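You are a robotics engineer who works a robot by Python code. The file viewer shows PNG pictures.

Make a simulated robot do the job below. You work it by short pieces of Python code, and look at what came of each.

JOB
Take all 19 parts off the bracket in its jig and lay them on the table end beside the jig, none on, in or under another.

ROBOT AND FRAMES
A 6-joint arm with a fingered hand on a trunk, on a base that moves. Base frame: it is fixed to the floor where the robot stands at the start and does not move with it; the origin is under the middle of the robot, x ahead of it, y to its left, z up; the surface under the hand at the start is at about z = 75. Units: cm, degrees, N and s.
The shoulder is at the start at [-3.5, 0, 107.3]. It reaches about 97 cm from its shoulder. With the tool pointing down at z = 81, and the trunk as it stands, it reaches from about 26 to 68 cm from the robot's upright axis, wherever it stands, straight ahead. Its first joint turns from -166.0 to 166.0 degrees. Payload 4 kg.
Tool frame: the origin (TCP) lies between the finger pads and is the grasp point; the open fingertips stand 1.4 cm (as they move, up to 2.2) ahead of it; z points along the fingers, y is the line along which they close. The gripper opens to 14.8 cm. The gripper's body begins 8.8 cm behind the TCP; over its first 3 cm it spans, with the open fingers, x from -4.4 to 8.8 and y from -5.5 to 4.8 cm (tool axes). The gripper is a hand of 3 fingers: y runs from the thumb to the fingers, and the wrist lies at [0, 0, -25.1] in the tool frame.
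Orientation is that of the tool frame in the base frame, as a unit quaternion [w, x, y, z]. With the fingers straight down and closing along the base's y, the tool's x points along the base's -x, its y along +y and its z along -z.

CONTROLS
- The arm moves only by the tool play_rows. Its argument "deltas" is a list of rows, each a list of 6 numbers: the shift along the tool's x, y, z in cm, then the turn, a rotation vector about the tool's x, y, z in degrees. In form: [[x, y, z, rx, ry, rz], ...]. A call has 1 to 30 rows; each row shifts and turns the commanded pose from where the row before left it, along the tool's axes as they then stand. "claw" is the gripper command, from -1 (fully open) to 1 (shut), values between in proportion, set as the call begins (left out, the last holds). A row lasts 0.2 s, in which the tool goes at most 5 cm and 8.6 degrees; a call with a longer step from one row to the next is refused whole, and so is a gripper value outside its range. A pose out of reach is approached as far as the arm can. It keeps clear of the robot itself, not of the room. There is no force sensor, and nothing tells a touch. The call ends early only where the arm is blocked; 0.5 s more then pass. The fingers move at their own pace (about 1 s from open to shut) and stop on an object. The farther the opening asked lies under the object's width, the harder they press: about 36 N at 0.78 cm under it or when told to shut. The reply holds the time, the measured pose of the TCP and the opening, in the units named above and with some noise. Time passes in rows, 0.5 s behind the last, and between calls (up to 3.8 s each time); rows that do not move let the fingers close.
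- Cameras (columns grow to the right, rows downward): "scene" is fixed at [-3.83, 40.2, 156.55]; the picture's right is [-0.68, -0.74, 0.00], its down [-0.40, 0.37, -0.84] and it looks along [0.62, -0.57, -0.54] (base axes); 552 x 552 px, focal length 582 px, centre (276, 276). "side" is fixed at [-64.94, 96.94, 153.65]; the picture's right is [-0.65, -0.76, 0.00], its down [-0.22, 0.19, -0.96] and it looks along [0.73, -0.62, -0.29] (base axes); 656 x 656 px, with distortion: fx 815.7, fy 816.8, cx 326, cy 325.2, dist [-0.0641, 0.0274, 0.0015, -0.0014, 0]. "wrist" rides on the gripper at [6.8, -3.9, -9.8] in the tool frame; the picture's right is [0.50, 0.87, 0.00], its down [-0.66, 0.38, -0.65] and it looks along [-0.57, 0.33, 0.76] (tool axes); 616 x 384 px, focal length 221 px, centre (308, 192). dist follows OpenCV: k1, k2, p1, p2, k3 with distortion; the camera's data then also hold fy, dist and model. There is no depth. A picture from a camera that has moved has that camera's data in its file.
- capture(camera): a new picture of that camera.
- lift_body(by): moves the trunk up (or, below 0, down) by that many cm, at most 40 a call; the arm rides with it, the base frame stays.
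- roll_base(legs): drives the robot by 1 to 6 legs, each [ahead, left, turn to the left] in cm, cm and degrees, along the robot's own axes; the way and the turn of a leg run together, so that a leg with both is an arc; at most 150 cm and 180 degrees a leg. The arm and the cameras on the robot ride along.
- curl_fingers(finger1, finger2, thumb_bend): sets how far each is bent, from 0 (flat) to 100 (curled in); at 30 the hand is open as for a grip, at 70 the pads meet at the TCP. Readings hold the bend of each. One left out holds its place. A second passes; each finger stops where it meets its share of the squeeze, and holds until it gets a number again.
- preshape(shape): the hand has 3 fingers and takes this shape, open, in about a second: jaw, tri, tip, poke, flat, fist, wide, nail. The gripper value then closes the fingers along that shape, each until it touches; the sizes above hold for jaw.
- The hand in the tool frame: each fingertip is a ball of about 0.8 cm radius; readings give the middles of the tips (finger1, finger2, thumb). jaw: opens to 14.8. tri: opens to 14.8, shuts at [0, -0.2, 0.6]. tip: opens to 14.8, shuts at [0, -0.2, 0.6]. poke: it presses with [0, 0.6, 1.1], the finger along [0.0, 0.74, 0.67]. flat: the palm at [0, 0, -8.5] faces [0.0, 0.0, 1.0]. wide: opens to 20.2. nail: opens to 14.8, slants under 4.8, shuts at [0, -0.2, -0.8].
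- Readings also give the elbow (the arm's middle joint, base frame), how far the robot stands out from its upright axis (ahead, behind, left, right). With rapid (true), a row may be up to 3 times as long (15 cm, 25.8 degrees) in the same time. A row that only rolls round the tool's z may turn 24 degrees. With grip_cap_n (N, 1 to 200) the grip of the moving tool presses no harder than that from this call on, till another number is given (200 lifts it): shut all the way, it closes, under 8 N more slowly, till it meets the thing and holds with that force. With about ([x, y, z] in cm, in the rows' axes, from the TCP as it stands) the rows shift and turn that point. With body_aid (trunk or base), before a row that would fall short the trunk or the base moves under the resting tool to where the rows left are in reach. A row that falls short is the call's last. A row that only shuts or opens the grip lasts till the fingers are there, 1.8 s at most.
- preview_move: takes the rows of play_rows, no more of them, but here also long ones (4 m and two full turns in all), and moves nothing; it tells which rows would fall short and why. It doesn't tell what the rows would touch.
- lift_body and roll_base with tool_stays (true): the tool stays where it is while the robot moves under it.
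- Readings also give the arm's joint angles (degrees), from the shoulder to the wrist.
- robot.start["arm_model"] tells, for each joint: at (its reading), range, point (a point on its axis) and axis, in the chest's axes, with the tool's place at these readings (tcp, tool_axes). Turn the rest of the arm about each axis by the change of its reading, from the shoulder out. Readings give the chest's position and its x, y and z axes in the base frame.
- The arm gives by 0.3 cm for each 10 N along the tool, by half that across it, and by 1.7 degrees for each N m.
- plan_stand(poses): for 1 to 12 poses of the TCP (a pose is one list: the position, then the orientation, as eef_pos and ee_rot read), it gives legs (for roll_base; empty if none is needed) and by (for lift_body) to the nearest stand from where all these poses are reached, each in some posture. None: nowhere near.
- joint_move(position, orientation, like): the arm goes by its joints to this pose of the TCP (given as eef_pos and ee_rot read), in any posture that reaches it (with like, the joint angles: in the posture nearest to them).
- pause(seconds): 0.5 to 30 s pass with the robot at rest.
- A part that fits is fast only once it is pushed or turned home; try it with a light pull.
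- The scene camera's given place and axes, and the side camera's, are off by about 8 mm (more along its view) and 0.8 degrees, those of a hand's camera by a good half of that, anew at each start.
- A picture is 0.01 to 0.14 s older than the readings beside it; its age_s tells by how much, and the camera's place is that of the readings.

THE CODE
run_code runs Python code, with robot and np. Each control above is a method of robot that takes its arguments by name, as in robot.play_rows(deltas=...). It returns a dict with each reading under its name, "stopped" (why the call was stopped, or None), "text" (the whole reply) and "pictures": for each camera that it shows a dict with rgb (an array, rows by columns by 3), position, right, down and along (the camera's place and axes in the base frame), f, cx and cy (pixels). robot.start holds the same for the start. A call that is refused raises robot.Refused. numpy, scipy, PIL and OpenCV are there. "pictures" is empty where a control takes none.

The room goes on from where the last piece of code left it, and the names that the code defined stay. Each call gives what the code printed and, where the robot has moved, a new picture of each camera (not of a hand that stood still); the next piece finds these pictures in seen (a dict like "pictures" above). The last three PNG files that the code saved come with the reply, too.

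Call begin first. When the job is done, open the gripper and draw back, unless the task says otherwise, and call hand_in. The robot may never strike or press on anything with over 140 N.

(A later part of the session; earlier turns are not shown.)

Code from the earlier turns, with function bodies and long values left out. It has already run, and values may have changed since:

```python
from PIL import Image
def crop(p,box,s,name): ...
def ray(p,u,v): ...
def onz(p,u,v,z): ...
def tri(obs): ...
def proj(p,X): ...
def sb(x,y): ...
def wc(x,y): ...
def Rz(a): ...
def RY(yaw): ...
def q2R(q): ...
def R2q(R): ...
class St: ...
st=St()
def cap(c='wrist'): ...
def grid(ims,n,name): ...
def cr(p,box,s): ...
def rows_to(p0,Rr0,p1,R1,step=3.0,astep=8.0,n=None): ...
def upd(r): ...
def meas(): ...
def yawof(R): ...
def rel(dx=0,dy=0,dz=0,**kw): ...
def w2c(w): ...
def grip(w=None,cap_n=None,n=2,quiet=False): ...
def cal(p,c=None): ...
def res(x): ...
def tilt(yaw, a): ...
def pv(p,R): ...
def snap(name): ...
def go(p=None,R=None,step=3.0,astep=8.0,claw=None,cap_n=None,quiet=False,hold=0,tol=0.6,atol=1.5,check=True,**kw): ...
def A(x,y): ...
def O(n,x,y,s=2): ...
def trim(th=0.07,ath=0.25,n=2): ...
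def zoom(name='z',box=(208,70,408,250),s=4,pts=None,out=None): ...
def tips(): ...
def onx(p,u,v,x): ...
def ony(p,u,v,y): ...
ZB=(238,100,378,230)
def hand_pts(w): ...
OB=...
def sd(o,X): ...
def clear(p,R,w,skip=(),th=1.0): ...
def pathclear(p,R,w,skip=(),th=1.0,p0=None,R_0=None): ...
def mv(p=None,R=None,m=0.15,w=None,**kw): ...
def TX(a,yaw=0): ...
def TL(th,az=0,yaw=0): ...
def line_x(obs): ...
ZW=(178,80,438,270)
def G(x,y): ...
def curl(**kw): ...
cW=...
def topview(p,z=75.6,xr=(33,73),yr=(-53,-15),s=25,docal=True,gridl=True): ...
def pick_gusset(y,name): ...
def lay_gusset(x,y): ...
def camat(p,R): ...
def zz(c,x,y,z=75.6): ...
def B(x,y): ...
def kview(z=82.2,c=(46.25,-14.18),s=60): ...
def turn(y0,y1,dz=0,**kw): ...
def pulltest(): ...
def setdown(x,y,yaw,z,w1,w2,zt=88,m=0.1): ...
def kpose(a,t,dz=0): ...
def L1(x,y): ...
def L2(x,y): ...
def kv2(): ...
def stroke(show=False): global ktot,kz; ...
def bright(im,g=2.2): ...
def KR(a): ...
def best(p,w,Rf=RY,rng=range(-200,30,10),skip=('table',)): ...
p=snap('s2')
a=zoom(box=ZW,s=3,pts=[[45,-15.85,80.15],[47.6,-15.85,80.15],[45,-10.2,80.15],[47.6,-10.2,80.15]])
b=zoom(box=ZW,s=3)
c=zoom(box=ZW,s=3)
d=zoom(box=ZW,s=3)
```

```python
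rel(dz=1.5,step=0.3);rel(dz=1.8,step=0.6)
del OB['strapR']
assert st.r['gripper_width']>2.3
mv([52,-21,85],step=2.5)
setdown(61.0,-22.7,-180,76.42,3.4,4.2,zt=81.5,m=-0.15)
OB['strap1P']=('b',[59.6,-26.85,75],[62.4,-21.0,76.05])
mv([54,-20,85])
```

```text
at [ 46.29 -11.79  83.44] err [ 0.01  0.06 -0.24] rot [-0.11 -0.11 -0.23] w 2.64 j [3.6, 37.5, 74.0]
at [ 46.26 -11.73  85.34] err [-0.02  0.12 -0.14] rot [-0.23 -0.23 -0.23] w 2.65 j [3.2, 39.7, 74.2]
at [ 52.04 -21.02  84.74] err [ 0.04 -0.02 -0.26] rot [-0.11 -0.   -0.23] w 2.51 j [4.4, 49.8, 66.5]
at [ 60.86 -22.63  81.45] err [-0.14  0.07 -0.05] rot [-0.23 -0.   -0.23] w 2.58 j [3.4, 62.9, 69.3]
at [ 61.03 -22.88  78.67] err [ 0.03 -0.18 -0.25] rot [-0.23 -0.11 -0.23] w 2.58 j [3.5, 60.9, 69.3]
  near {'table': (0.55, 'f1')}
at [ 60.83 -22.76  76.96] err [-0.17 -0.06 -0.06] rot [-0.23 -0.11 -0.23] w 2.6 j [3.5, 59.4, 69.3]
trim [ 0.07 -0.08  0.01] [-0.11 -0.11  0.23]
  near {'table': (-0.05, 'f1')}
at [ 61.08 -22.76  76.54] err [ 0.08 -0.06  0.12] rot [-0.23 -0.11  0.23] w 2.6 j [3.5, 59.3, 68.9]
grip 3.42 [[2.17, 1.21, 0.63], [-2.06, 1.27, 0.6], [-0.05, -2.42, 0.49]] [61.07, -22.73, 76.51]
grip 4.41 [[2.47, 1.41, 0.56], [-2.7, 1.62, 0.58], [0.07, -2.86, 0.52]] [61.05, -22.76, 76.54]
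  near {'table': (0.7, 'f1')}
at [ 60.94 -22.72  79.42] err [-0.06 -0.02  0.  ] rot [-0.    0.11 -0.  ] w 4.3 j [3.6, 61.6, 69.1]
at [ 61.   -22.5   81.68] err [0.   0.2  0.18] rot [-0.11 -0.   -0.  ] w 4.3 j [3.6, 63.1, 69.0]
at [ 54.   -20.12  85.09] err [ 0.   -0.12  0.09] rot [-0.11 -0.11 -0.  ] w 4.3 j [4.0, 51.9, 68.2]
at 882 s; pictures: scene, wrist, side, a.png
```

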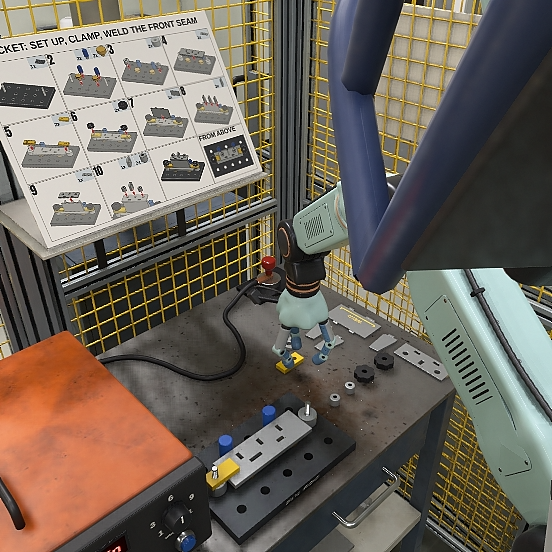

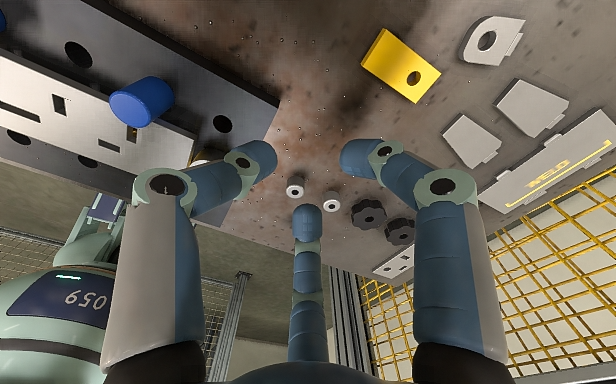

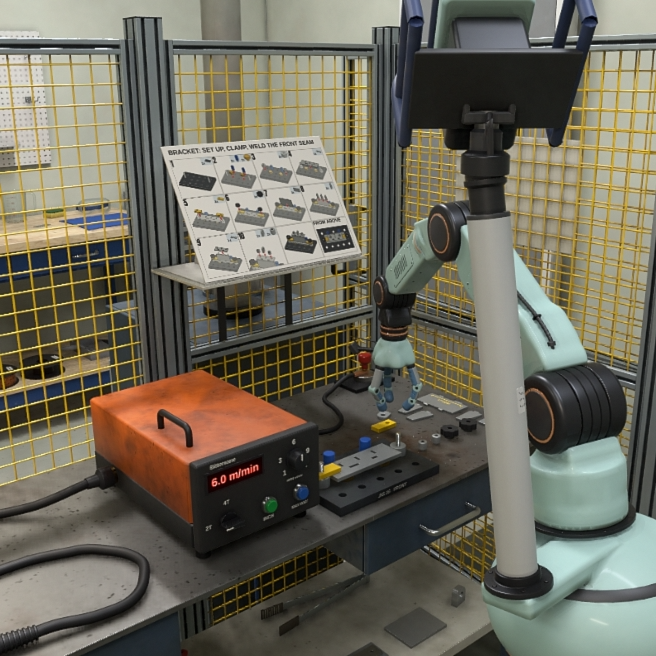

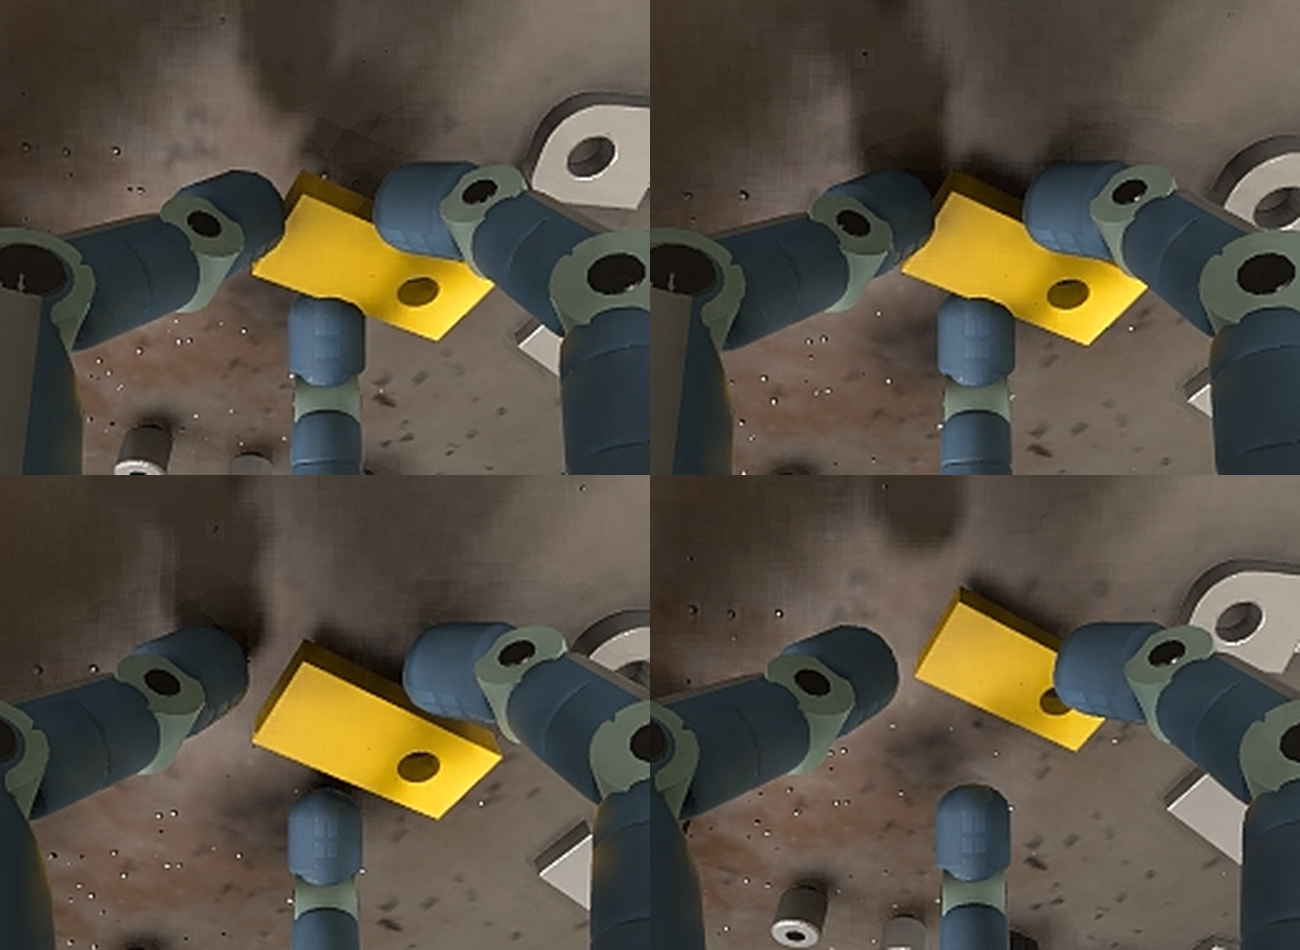

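```python
mv([48,-8,87],-90);mv([46.3,2,87],0);mv([46.3,4.5,83.5]);trim()
a=zoom(box=ZW,s=3,pts=[[45,2.85,80.15],[47.6,2.85,80.15],[45,8.5,80.15],[47.6,8.5,80.15]])
mv([46.3,4.5,80.38],step=0.6,m=-0.1);trim()
r=grip(None,cap_n=8,n=6);b=zoom(box=ZW,s=3)
assert 2.3<r['gripper_width']<3.0
rel(dz=0.6,step=0.2);c=zoom(box=ZW,s=3);print(st.r['fingertips'])
rel(dz=1.2,step=0.3);rel(dz=1.5,step=0.3);rel(dz=1.8,step=0.6);d=zoom(box=ZW,s=3);print(st.r['fingertips'])
del OB['strapL']
grid([a,b,c,d],2,'a.png')
```

```text
at [48.04 -7.96 87.  ] err [0.04 0.04 0.  ] rot [ 0.16  0.   -0.  ] w 4.3 j [2.4, 43.2, -10.6]
at [46.31  2.02 87.02] err [0.01 0.02 0.02] rot [-0.34  0.11  0.23] w 4.3 j [-1.0, 40.7, -86.9]
at [46.36  4.56 83.52] err [0.06 0.06 0.02] rot [-0.11  0.    0.  ] w 4.3 j [-1.4, 36.5, -83.7]
trim [-0.18 -0.04 -0.01] [ 0.   -0.11  0.  ]
  near {'strapL': (0.39, 'th'), 'base': (0.01, 'th'), 'spL': (0.56, 'f1')}
at [46.3   4.39 80.4 ] err [ 0.   -0.11  0.02] rot [-0.11  0.    0.  ] w 4.31 j [-1.6, 32.8, -83.6]
trim [-0.11  0.03  0.08] [0.   0.23 0.  ]
grip 3.0 [[1.83, 1.09, 0.44], [-1.85, 1.04, 0.61], [0.02, -2.17, 0.42]] [46.31, 4.56, 80.37]
Traceback (most recent call last):
  File "code77", line 6, in <module>
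    assert 2.3<r['gripper_width']<3.0
           ^^^^^^^^^^^^^^^^^^^^^^^^^^
AssertionError
at 894 s; pictures: scene, wrist, side
```

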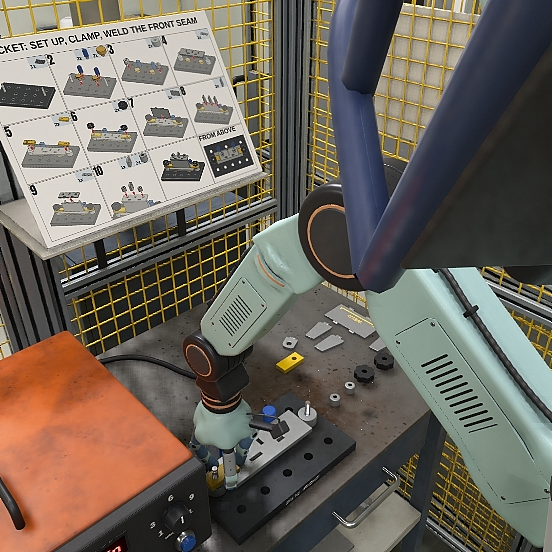

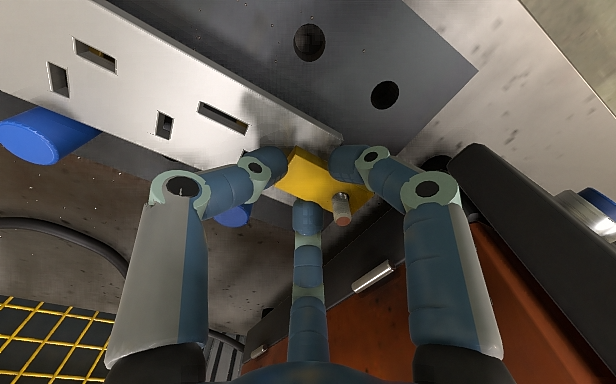

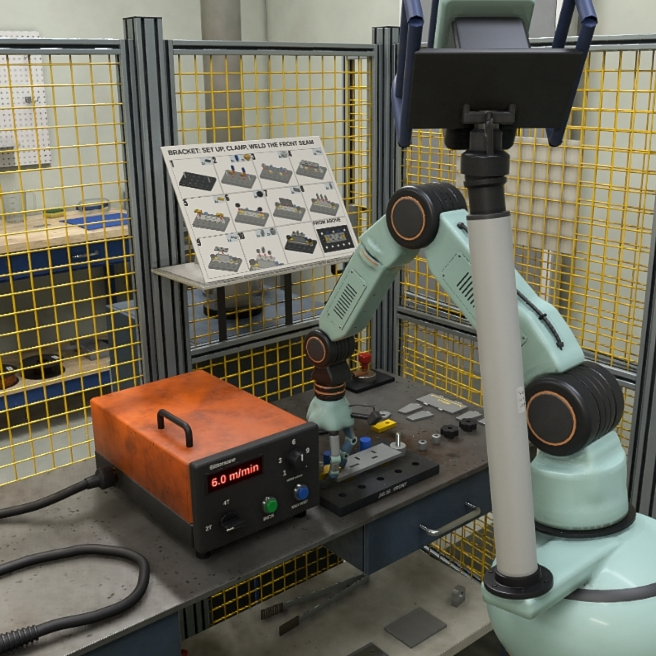

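```python
rel(dz=0.6,step=0.2);c=zoom(box=ZW,s=3);print(st.r['fingertips'])
rel(dz=1.2,step=0.3);e=zoom(box=ZW,s=3);rel(dz=1.5,step=0.3);rel(dz=1.8,step=0.6);d=zoom(box=ZW,s=3);print(st.r['fingertips'])
del OB['strapL']
grid([b,c,e,d],2,'a.png')
```

```text
at [46.18  4.42 80.76] err [-0.12 -0.08 -0.22] rot [0.23 0.23 0.  ] w 2.99 j [-1.3, 33.7, -83.8]
[[1.86, 1.03, 0.48], [-1.86, 0.84, 0.43], [0.06, -2.15, 0.47]]
at [46.22  4.47 82.09] err [-0.08 -0.03 -0.09] rot [ 0.23  0.23 -0.11] w 2.97 j [-1.2, 35.2, -83.8]
at [46.08  4.56 83.6 ] err [-0.22  0.06 -0.08] rot [0.23 0.23 0.  ] w 2.76 j [-1.1, 36.8, -83.9]
at [46.13  4.73 85.5 ] err [-0.17  0.23  0.02] rot [0.23 0.23 0.  ] w 2.76 j [-1.1, 39.0, -83.9]
[[1.65, 0.83, 0.29], [-1.69, 0.68, 0.45], [0.07, -1.65, 0.27]]
at 899 s; pictures: scene, wrist, side, a.png
```

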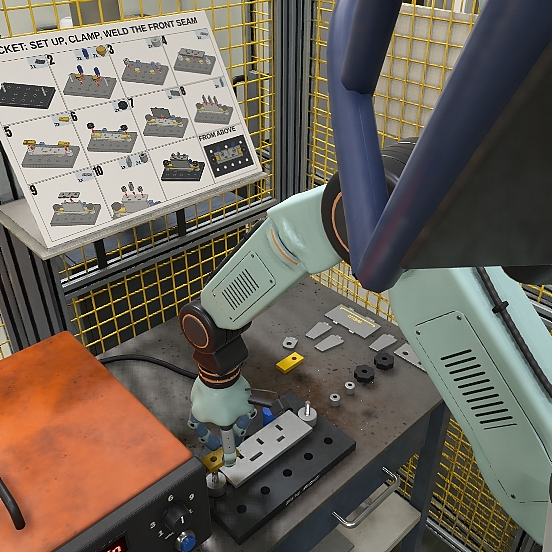

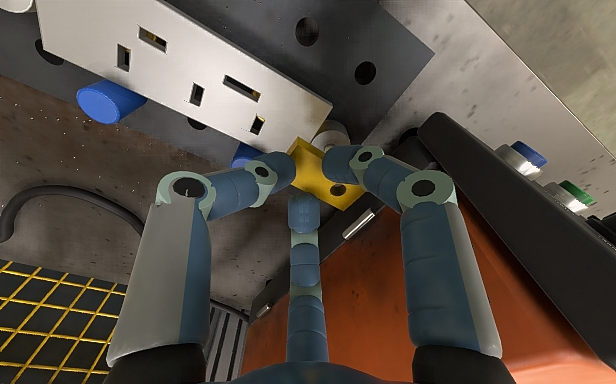

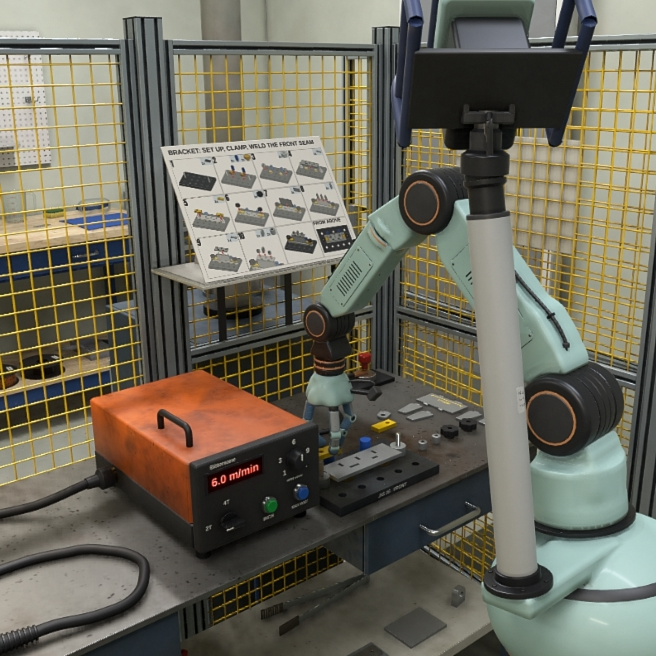

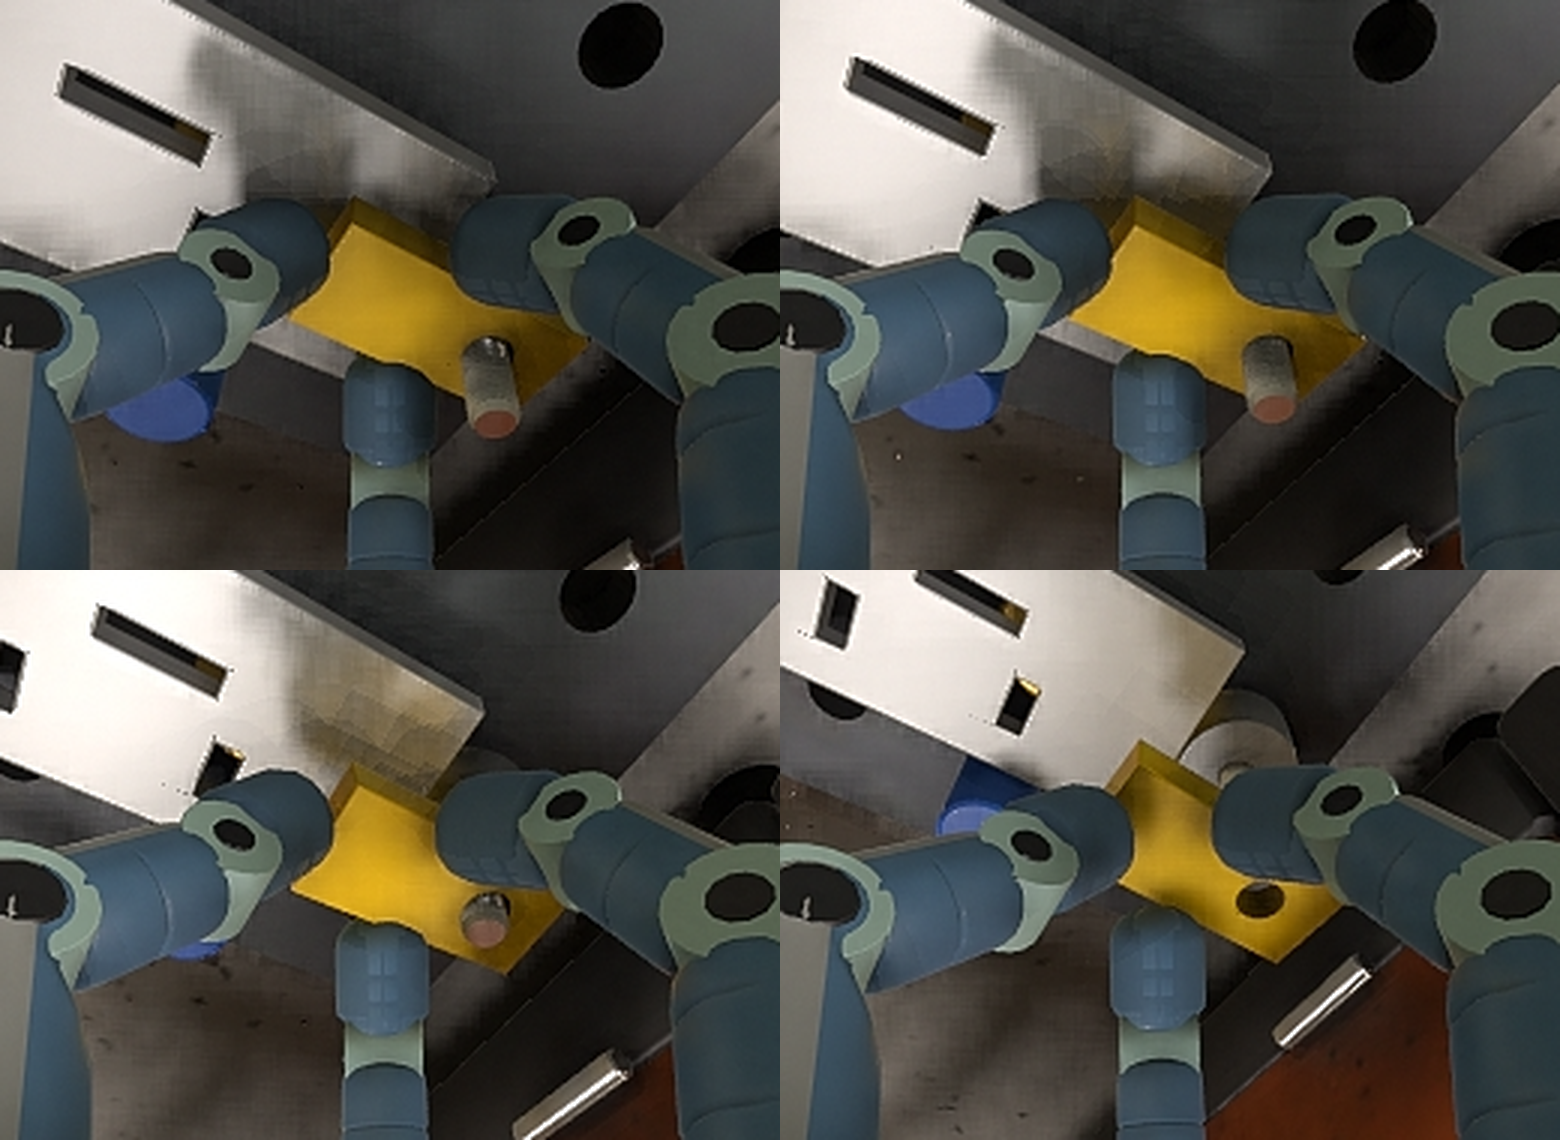

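```python
go([46.3,1.5,85.0],step=0.5);a=zoom(box=ZW,s=3)
go([46.3,0,82.0],step=0.5);b=zoom(box=ZW,s=3);print(st.r['fingertips'])
go([46.3,0,81.0],step=0.25);c=zoom(box=ZW,s=3);print(st.r['fingertips'])
grid([a,b,c],2,'a.png')
```

```text
at [46.2   1.65 84.83] err [-0.1   0.15 -0.17] rot [0.23 0.23 0.  ] w 2.76 j [-0.1, 38.3, -88.3]
at [46.15  0.15 81.83] err [-0.15  0.15 -0.17] rot [0.23 0.23 0.  ] w 2.76 j [0.3, 34.7, -90.2]
[[1.65, 0.83, 0.29], [-1.69, 0.68, 0.45], [0.07, -1.65, 0.27]]
at [46.11  0.21 81.16] err [-0.19  0.21  0.16] rot [0.23 0.11 0.  ] w 2.76 j [0.4, 33.8, -90.3]
[[1.65, 0.83, 0.29], [-1.69, 0.68, 0.45], [0.07, -1.65, 0.27]]
at 904 s; pictures: scene, wrist, side, a.png
```

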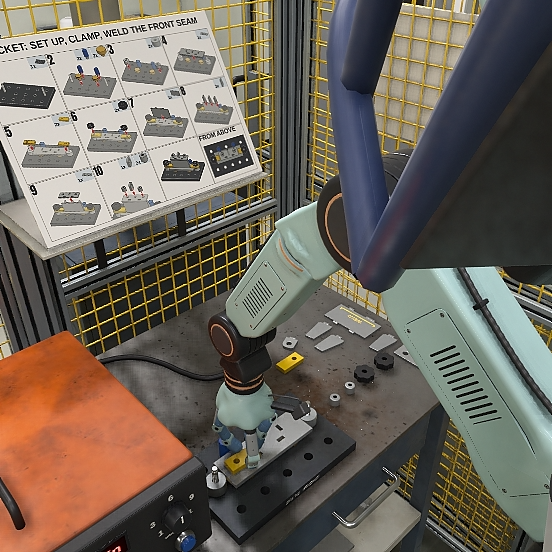

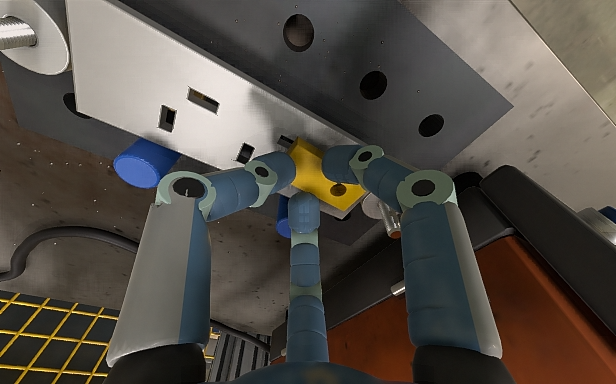

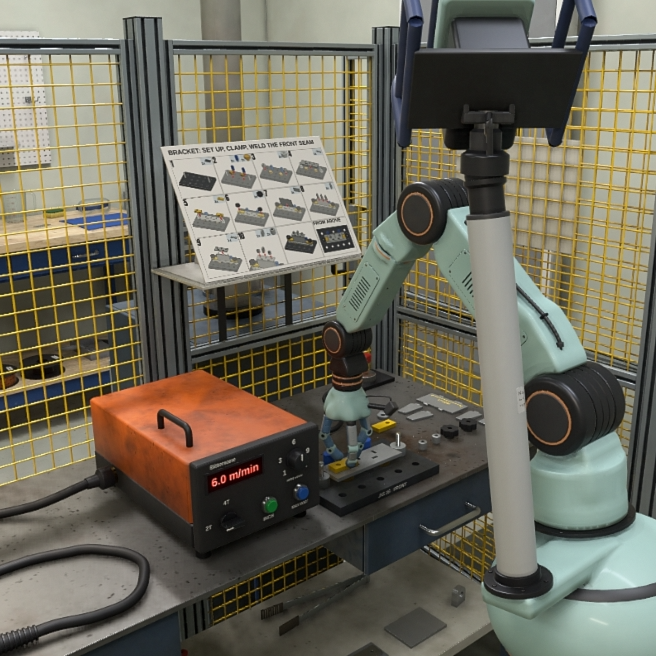

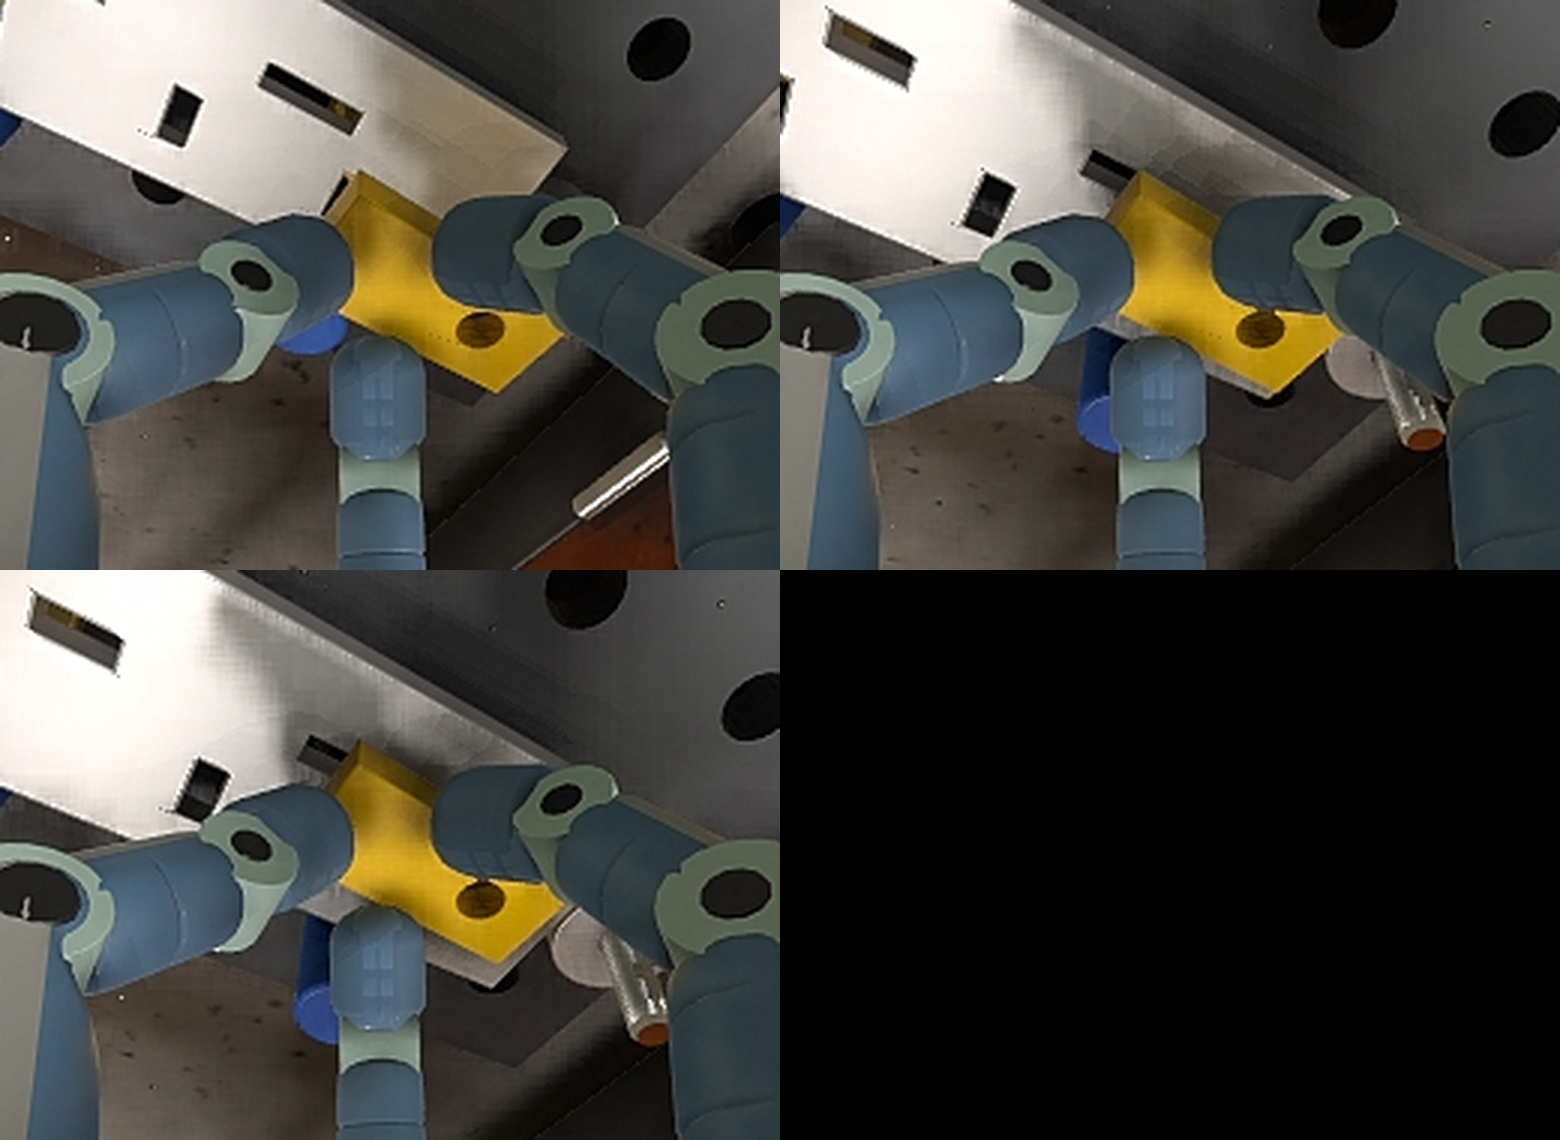

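```python
grip(4.4,n=4)
go([46.3,0,83],step=1);trim()
p=snap('s2');a=topview(p,z=79.97,xr=(42,51),yr=(-4,6),s=70);Image.fromarray(a).save('a.png')
```

```text
grip 4.36 [[2.66, 1.46, 0.58], [-2.55, 1.49, 0.59], [0.01, -2.96, 0.62]] [46.05, 0.09, 80.94]
at [46.16  0.11 82.9 ] err [-0.14  0.11 -0.1 ] rot [0.34 0.   0.  ] w 4.44 j [0.5, 35.6, -90.5]
trim [ 0.01 -0.01 -0.04] [ 0.   -0.23  0.23]
at 908 s; pictures: scene, wrist, side, a.png
```

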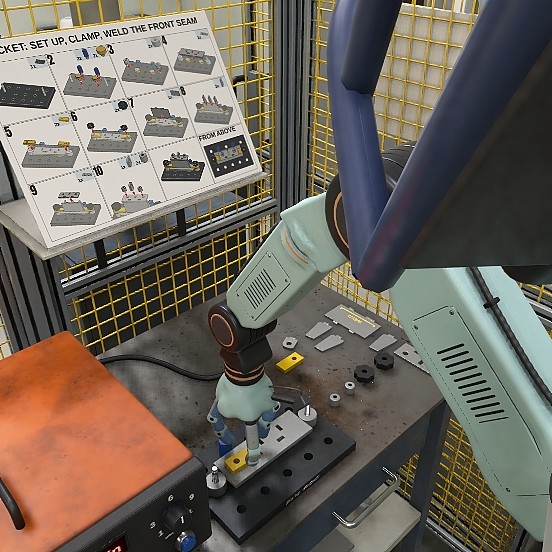

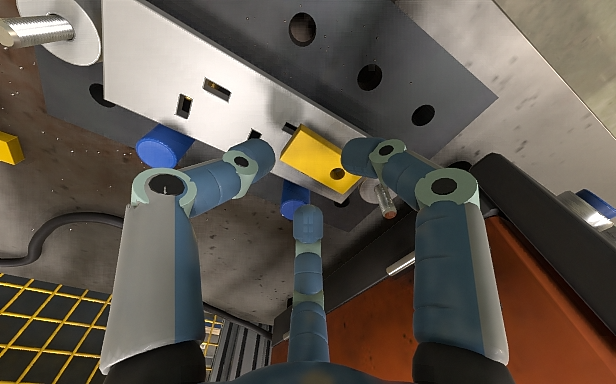

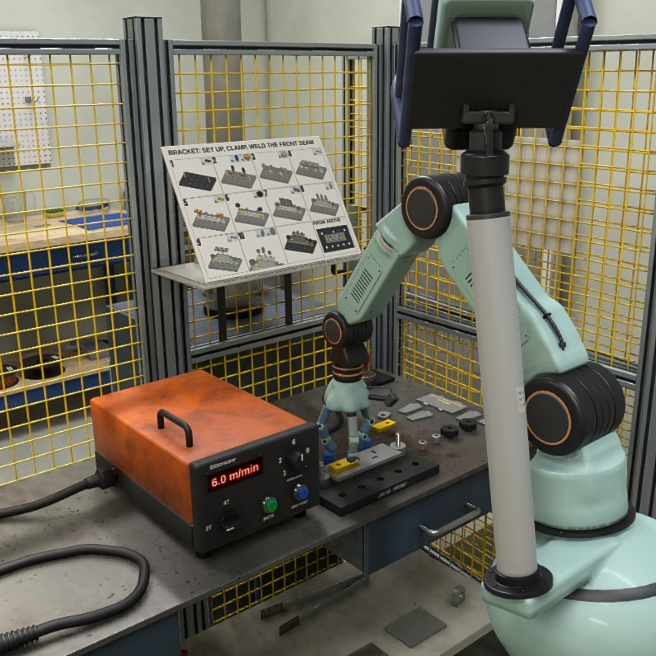

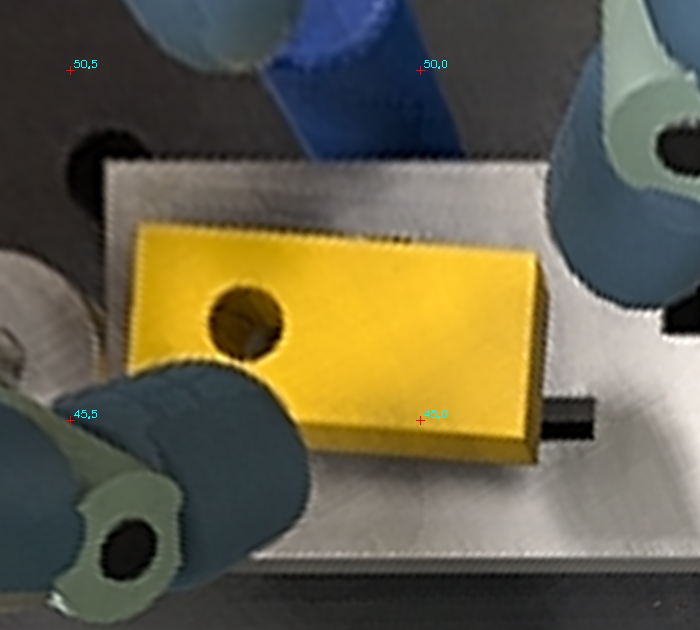

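```python
OB['strapL']=('b',[44.7,-1.7,78.9],[47.8,4.2,80.0])
print(best([50.6,1.4,80.5],3.8,skip=('pinL','base'),rng=range(-200,40,10)))
grip(3.8,n=4)
mv([48,0.5,85],-30);mv([50.6,1.4,83.2],-30);trim()
p=snap('s2');a=topview(p,z=80.5,xr=(47,54),yr=(-2,5),s=70);Image.fromarray(a).save('a.png')
```

```text
[(0.52, -30), (0.52, -150), (0.12, -20), (0.12, -40), (0.12, -140), (0.12, -160)]
grip 3.85 [[2.31, 1.37, 0.63], [-2.33, 1.3, 0.57], [0.02, -2.72, 0.64]] [46.33, -0.01, 82.97]
at [47.92  0.57 85.12] err [-0.08  0.07  0.12] rot [-0.22  0.06  0.09] w 3.85 j [-0.6, 40.1, -58.8]
at [50.51  1.44 83.32] err [-0.09  0.04  0.12] rot [-0.3   0.2   0.09] w 3.85 j [-0.8, 41.2, -57.9]
trim [ 0.02 -0.04  0.13] [-0.22  0.06 -0.38]
at 912 s; pictures: scene, wrist, side, a.png
```

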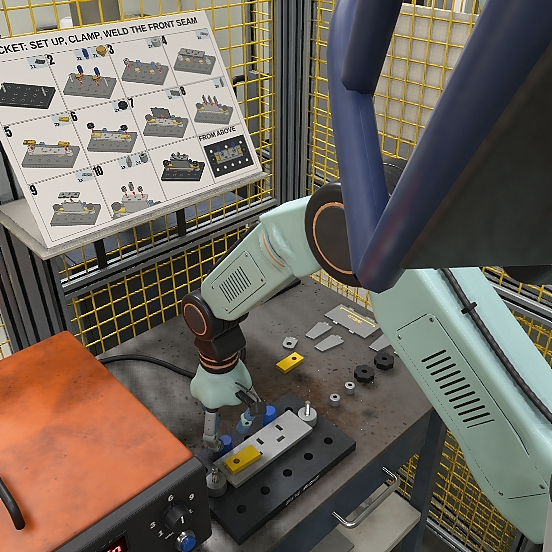

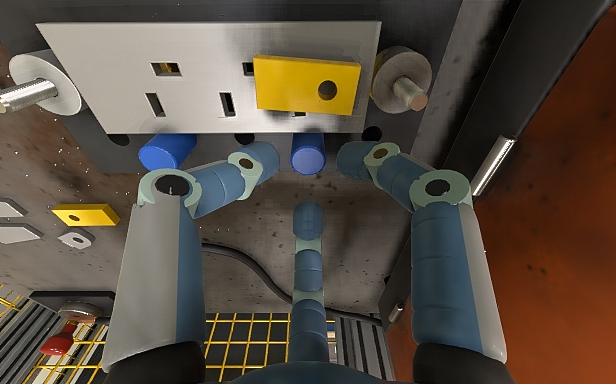

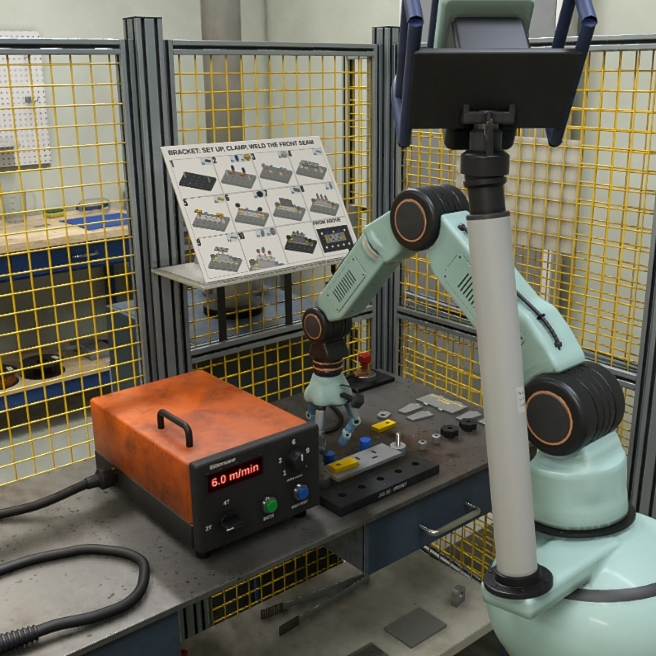

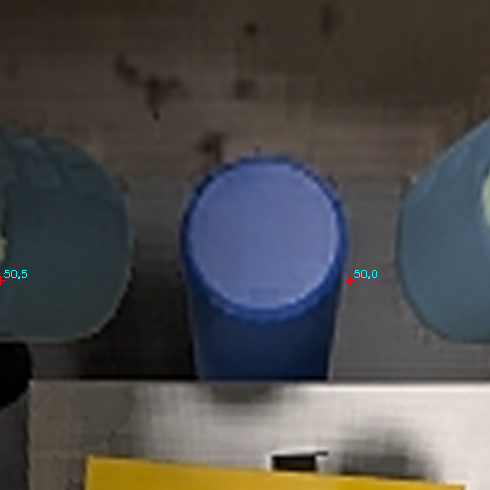

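```python
mv([50.58,1.3,80.45],step=0.6,m=0.0);trim()
a=zoom(box=ZB)
grip(None,cap_n=8,n=6);b=zoom(box=ZB);zg=meas()[0][2]
rel(dz=0.5,step=0.17);c=zoom(box=ZB);print(st.r['fingertips'])
if meas()[0][2]-zg>0.25:
    rel(dz=0.8,step=0.2)
d=zoom(box=ZB);print(st.r['fingertips'])
grid([a,b,c,d],2,'a.png')
```

```text
near {'pinL': (0.54, 'f1'), 'base': (0.08, 'f1'), 'strapL': (0.48, 'th')}
at [50.56  1.3  80.46] err [-0.02  0.    0.01] rot [-0.08  0.14 -0.27] w 3.84 j [-0.8, 38.4, -57.6]
trim [ 0.02 -0.04  0.01] [-0.03 -0.11  0.09]
grip 2.07 [[1.57, 0.88, 0.52], [-1.47, 0.91, 0.53], [0.01, -1.73, 0.56]] [50.78, 1.16, 80.36]
at [50.63  1.25 80.79] err [ 0.05 -0.05 -0.16] rot [ 0.    0.   -0.02] w 2.08 j [-0.3, 38.5, -58.4]
[[1.62, 0.83, 0.59], [-1.47, 0.91, 0.53], [0.01, -1.73, 0.56]]
at [50.63  1.3  81.8 ] err [0.05 0.   0.05] rot [-0.03 -0.11 -0.02] w 2.08 j [-0.4, 39.5, -58.4]
[[1.62, 0.83, 0.59], [-1.47, 0.91, 0.53], [0.01, -1.73, 0.56]]
at 918 s; pictures: scene, wrist, side, a.png
```

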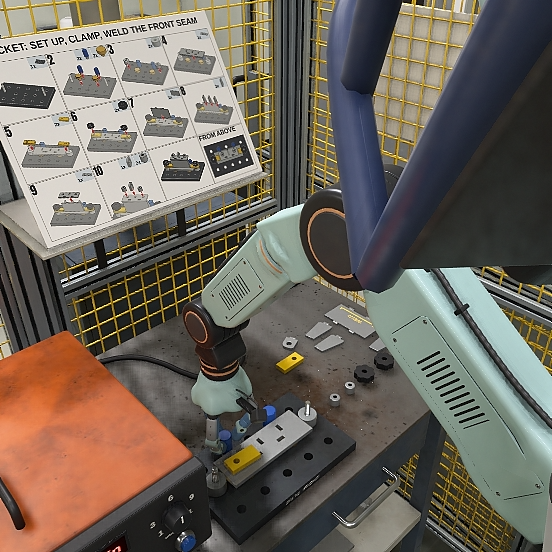

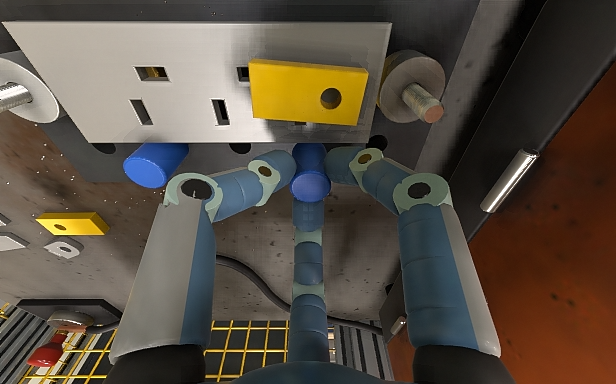

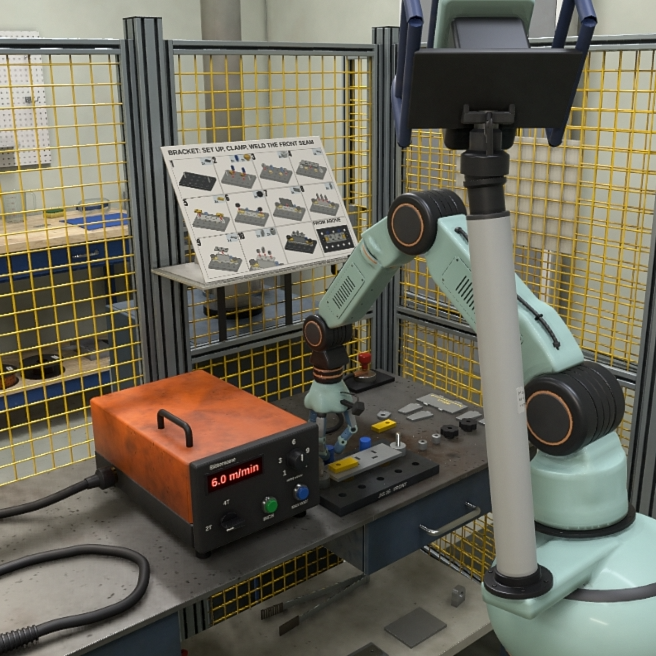

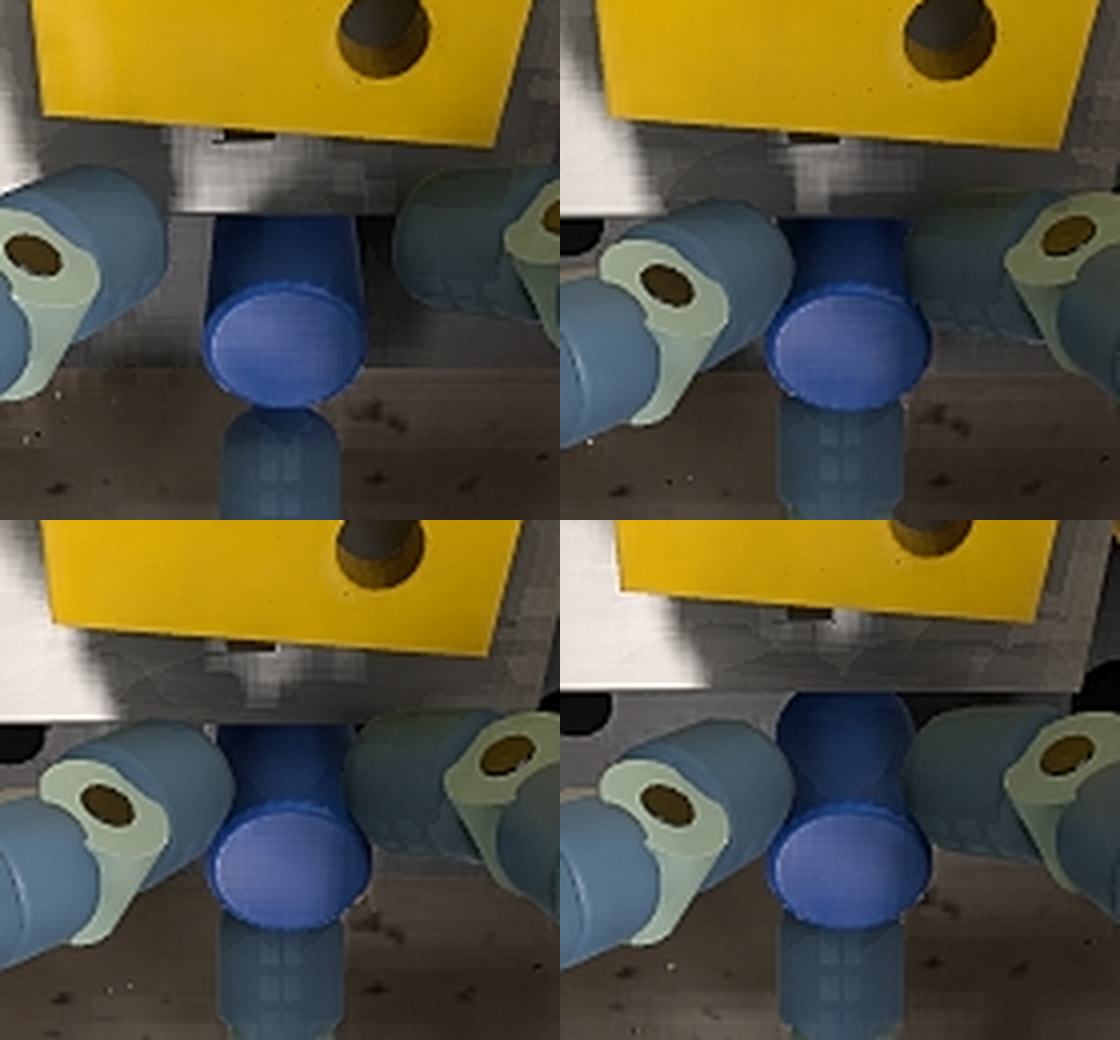

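```python
rel(dz=1.2,step=0.3);rel(dz=4,step=1)
del OB['pinL']
mv([52,-8,88],-30);mv([53,-24,86],-73,hold=2)
mp=meas()[0];sc=cap('scene');sd_=cap('side')
ims=[]
for c,h,s in [(sc,28,12),(sd_,21,16)]:
    u,v=proj(c,mp+[0,0,-2.5])[0];u=int(u);v=int(v);ims.append(cr(c,(u-h,v-h,u+h,v+h),s));print(u,v,proj(c,[mp,mp+[0,0,-5]]))
grid(ims,2,'a.png');zoom(box=ZB,out='b.png',s=5);
```

```text
at [50.59  1.43 82.87] err [ 0.01  0.13 -0.08] rot [ 0.08 -0.14 -0.02] w 2.05 j [-0.3, 40.7, -58.4]
at [50.58  1.16 86.98] err [ 0.   -0.14  0.03] rot [ 0.08 -0.14 -0.02] w 2.04 j [-0.3, 45.2, -58.4]
at [51.98 -8.   88.  ] err [-0.02  0.    0.  ] rot [ 0.11 -0.03 -0.02] w 2.0 j [2.1, 49.0, -69.9]
at [ 53.08 -24.15  86.02] err [ 0.08 -0.15  0.02] rot [-0.2  -0.28 -0.01] w 2.0 j [4.8, 53.9, -43.0]
321 355 [[322.53 345.7 ]
 [321.42 365.75]]
398 408 [[398.99 398.18]
 [398.39 419.03]]
at 923 s; pictures: scene, wrist, side, a.png, b.png
```

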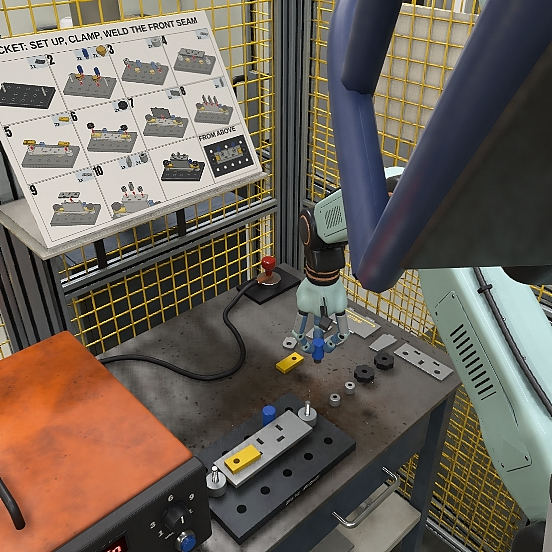

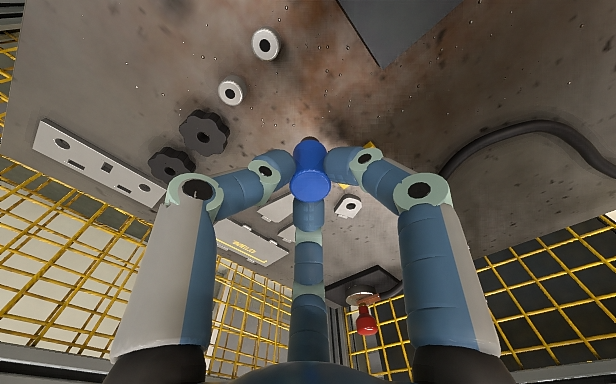

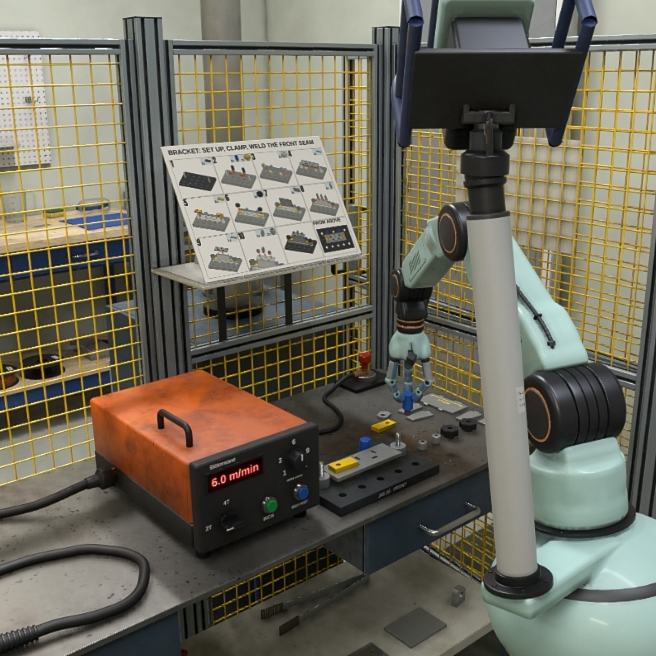

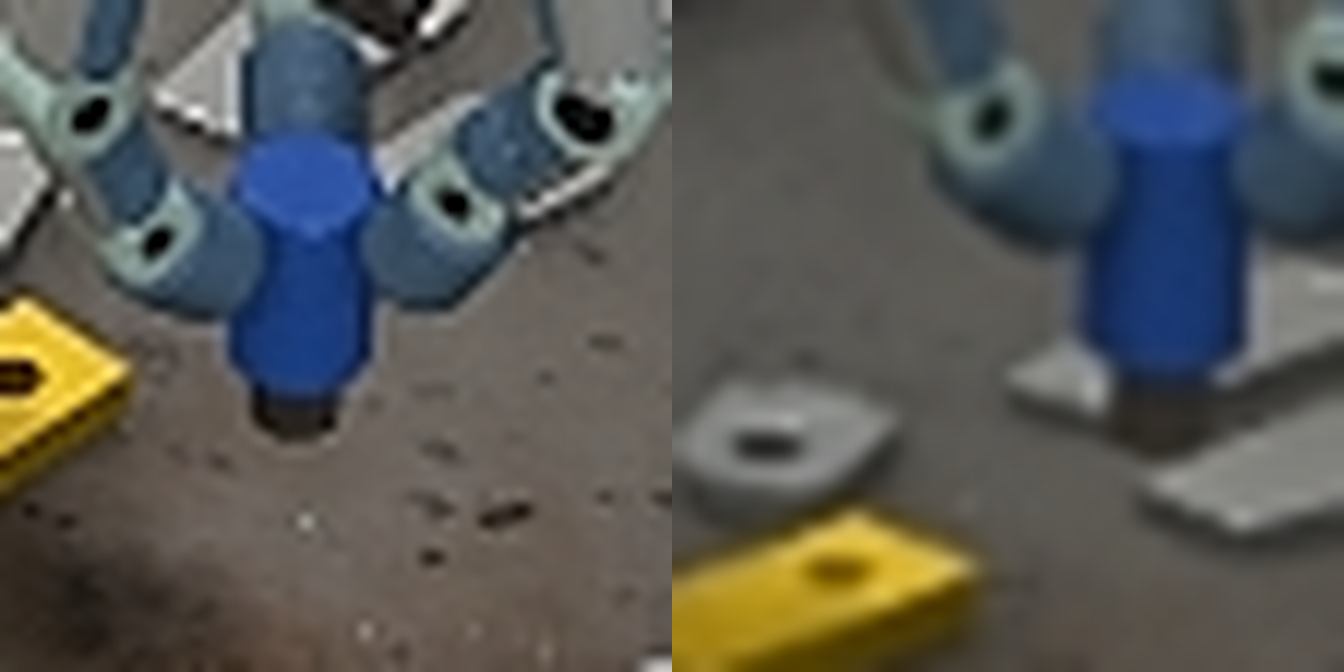

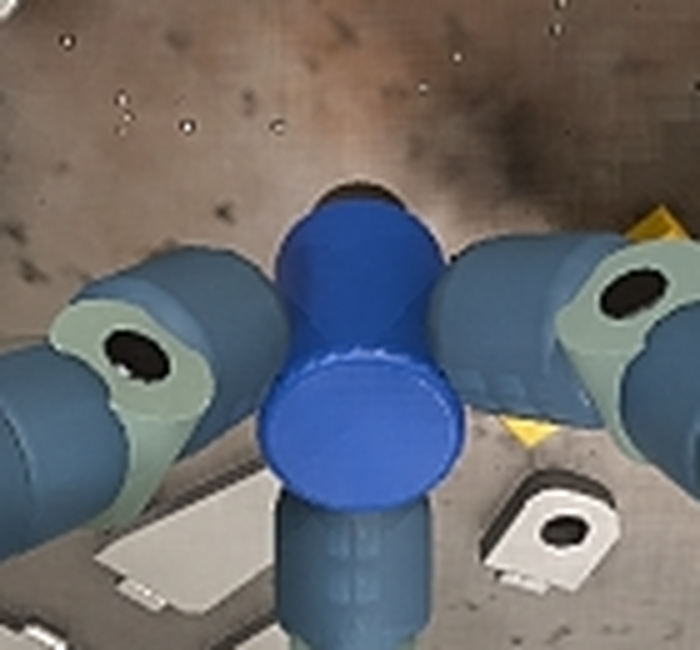

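```python
top=onz(cW,310.2,186,0.1);print('top',top,'bottom front',onz(cW,310,139.6,-3.4),'peg front',onz(cW,310,136.6,-4.7))
print(best([53,-36,79.75],3.4,rng=range(-200,0,10)))
mv([53,-36,84],-60);mv([53,-36,80.6],step=1);trim()
for z in (80.2,80.0,79.8,79.6):
    mv([53,-36,z],step=0.2,hold=1)
    if meas()[0][2]-z>0.17: break
zoom(box=ZB,out='b.png',s=5);
```

```text
top [ 0.13 -0.1   0.1 ] bottom front [ 1.23 -0.11 -3.4 ] peg front [ 0.78 -0.13 -4.7 ]
[(2.13, -30), (2.13, -150), (1.97, -110), (1.96, -20), (1.96, -140), (1.93, -40)]
at [ 53.12 -36.02  83.93] err [ 0.12 -0.02 -0.07] rot [ 0.31  0.08 -0.  ] w 1.97 j [6.2, 62.8, -65.7]
at [ 53.1  -35.98  80.54] err [ 0.1   0.02 -0.06] rot [ 0.37  0.18 -0.  ] w 1.97 j [6.2, 59.8, -65.5]
trim [ 0.08 -0.23 -0.12] [-0.02 -0.26 -0.  ]
at [ 53.09 -36.03  80.1 ] err [ 0.09 -0.03 -0.1 ] rot [-0.02 -0.26 -0.  ] w 1.97 j [6.2, 58.6, -65.7]
at [ 52.91 -36.06  80.11] err [-0.09 -0.06  0.11] rot [-0.02 -0.26 -0.  ] w 1.97 j [6.2, 58.3, -65.7]
at [ 52.91 -36.07  80.08] err [-0.09 -0.07  0.28] rot [-0.07 -0.36 -0.  ] w 1.97 j [6.2, 58.4, -65.7]
at 928 s; pictures: scene, wrist, side, b.png
```

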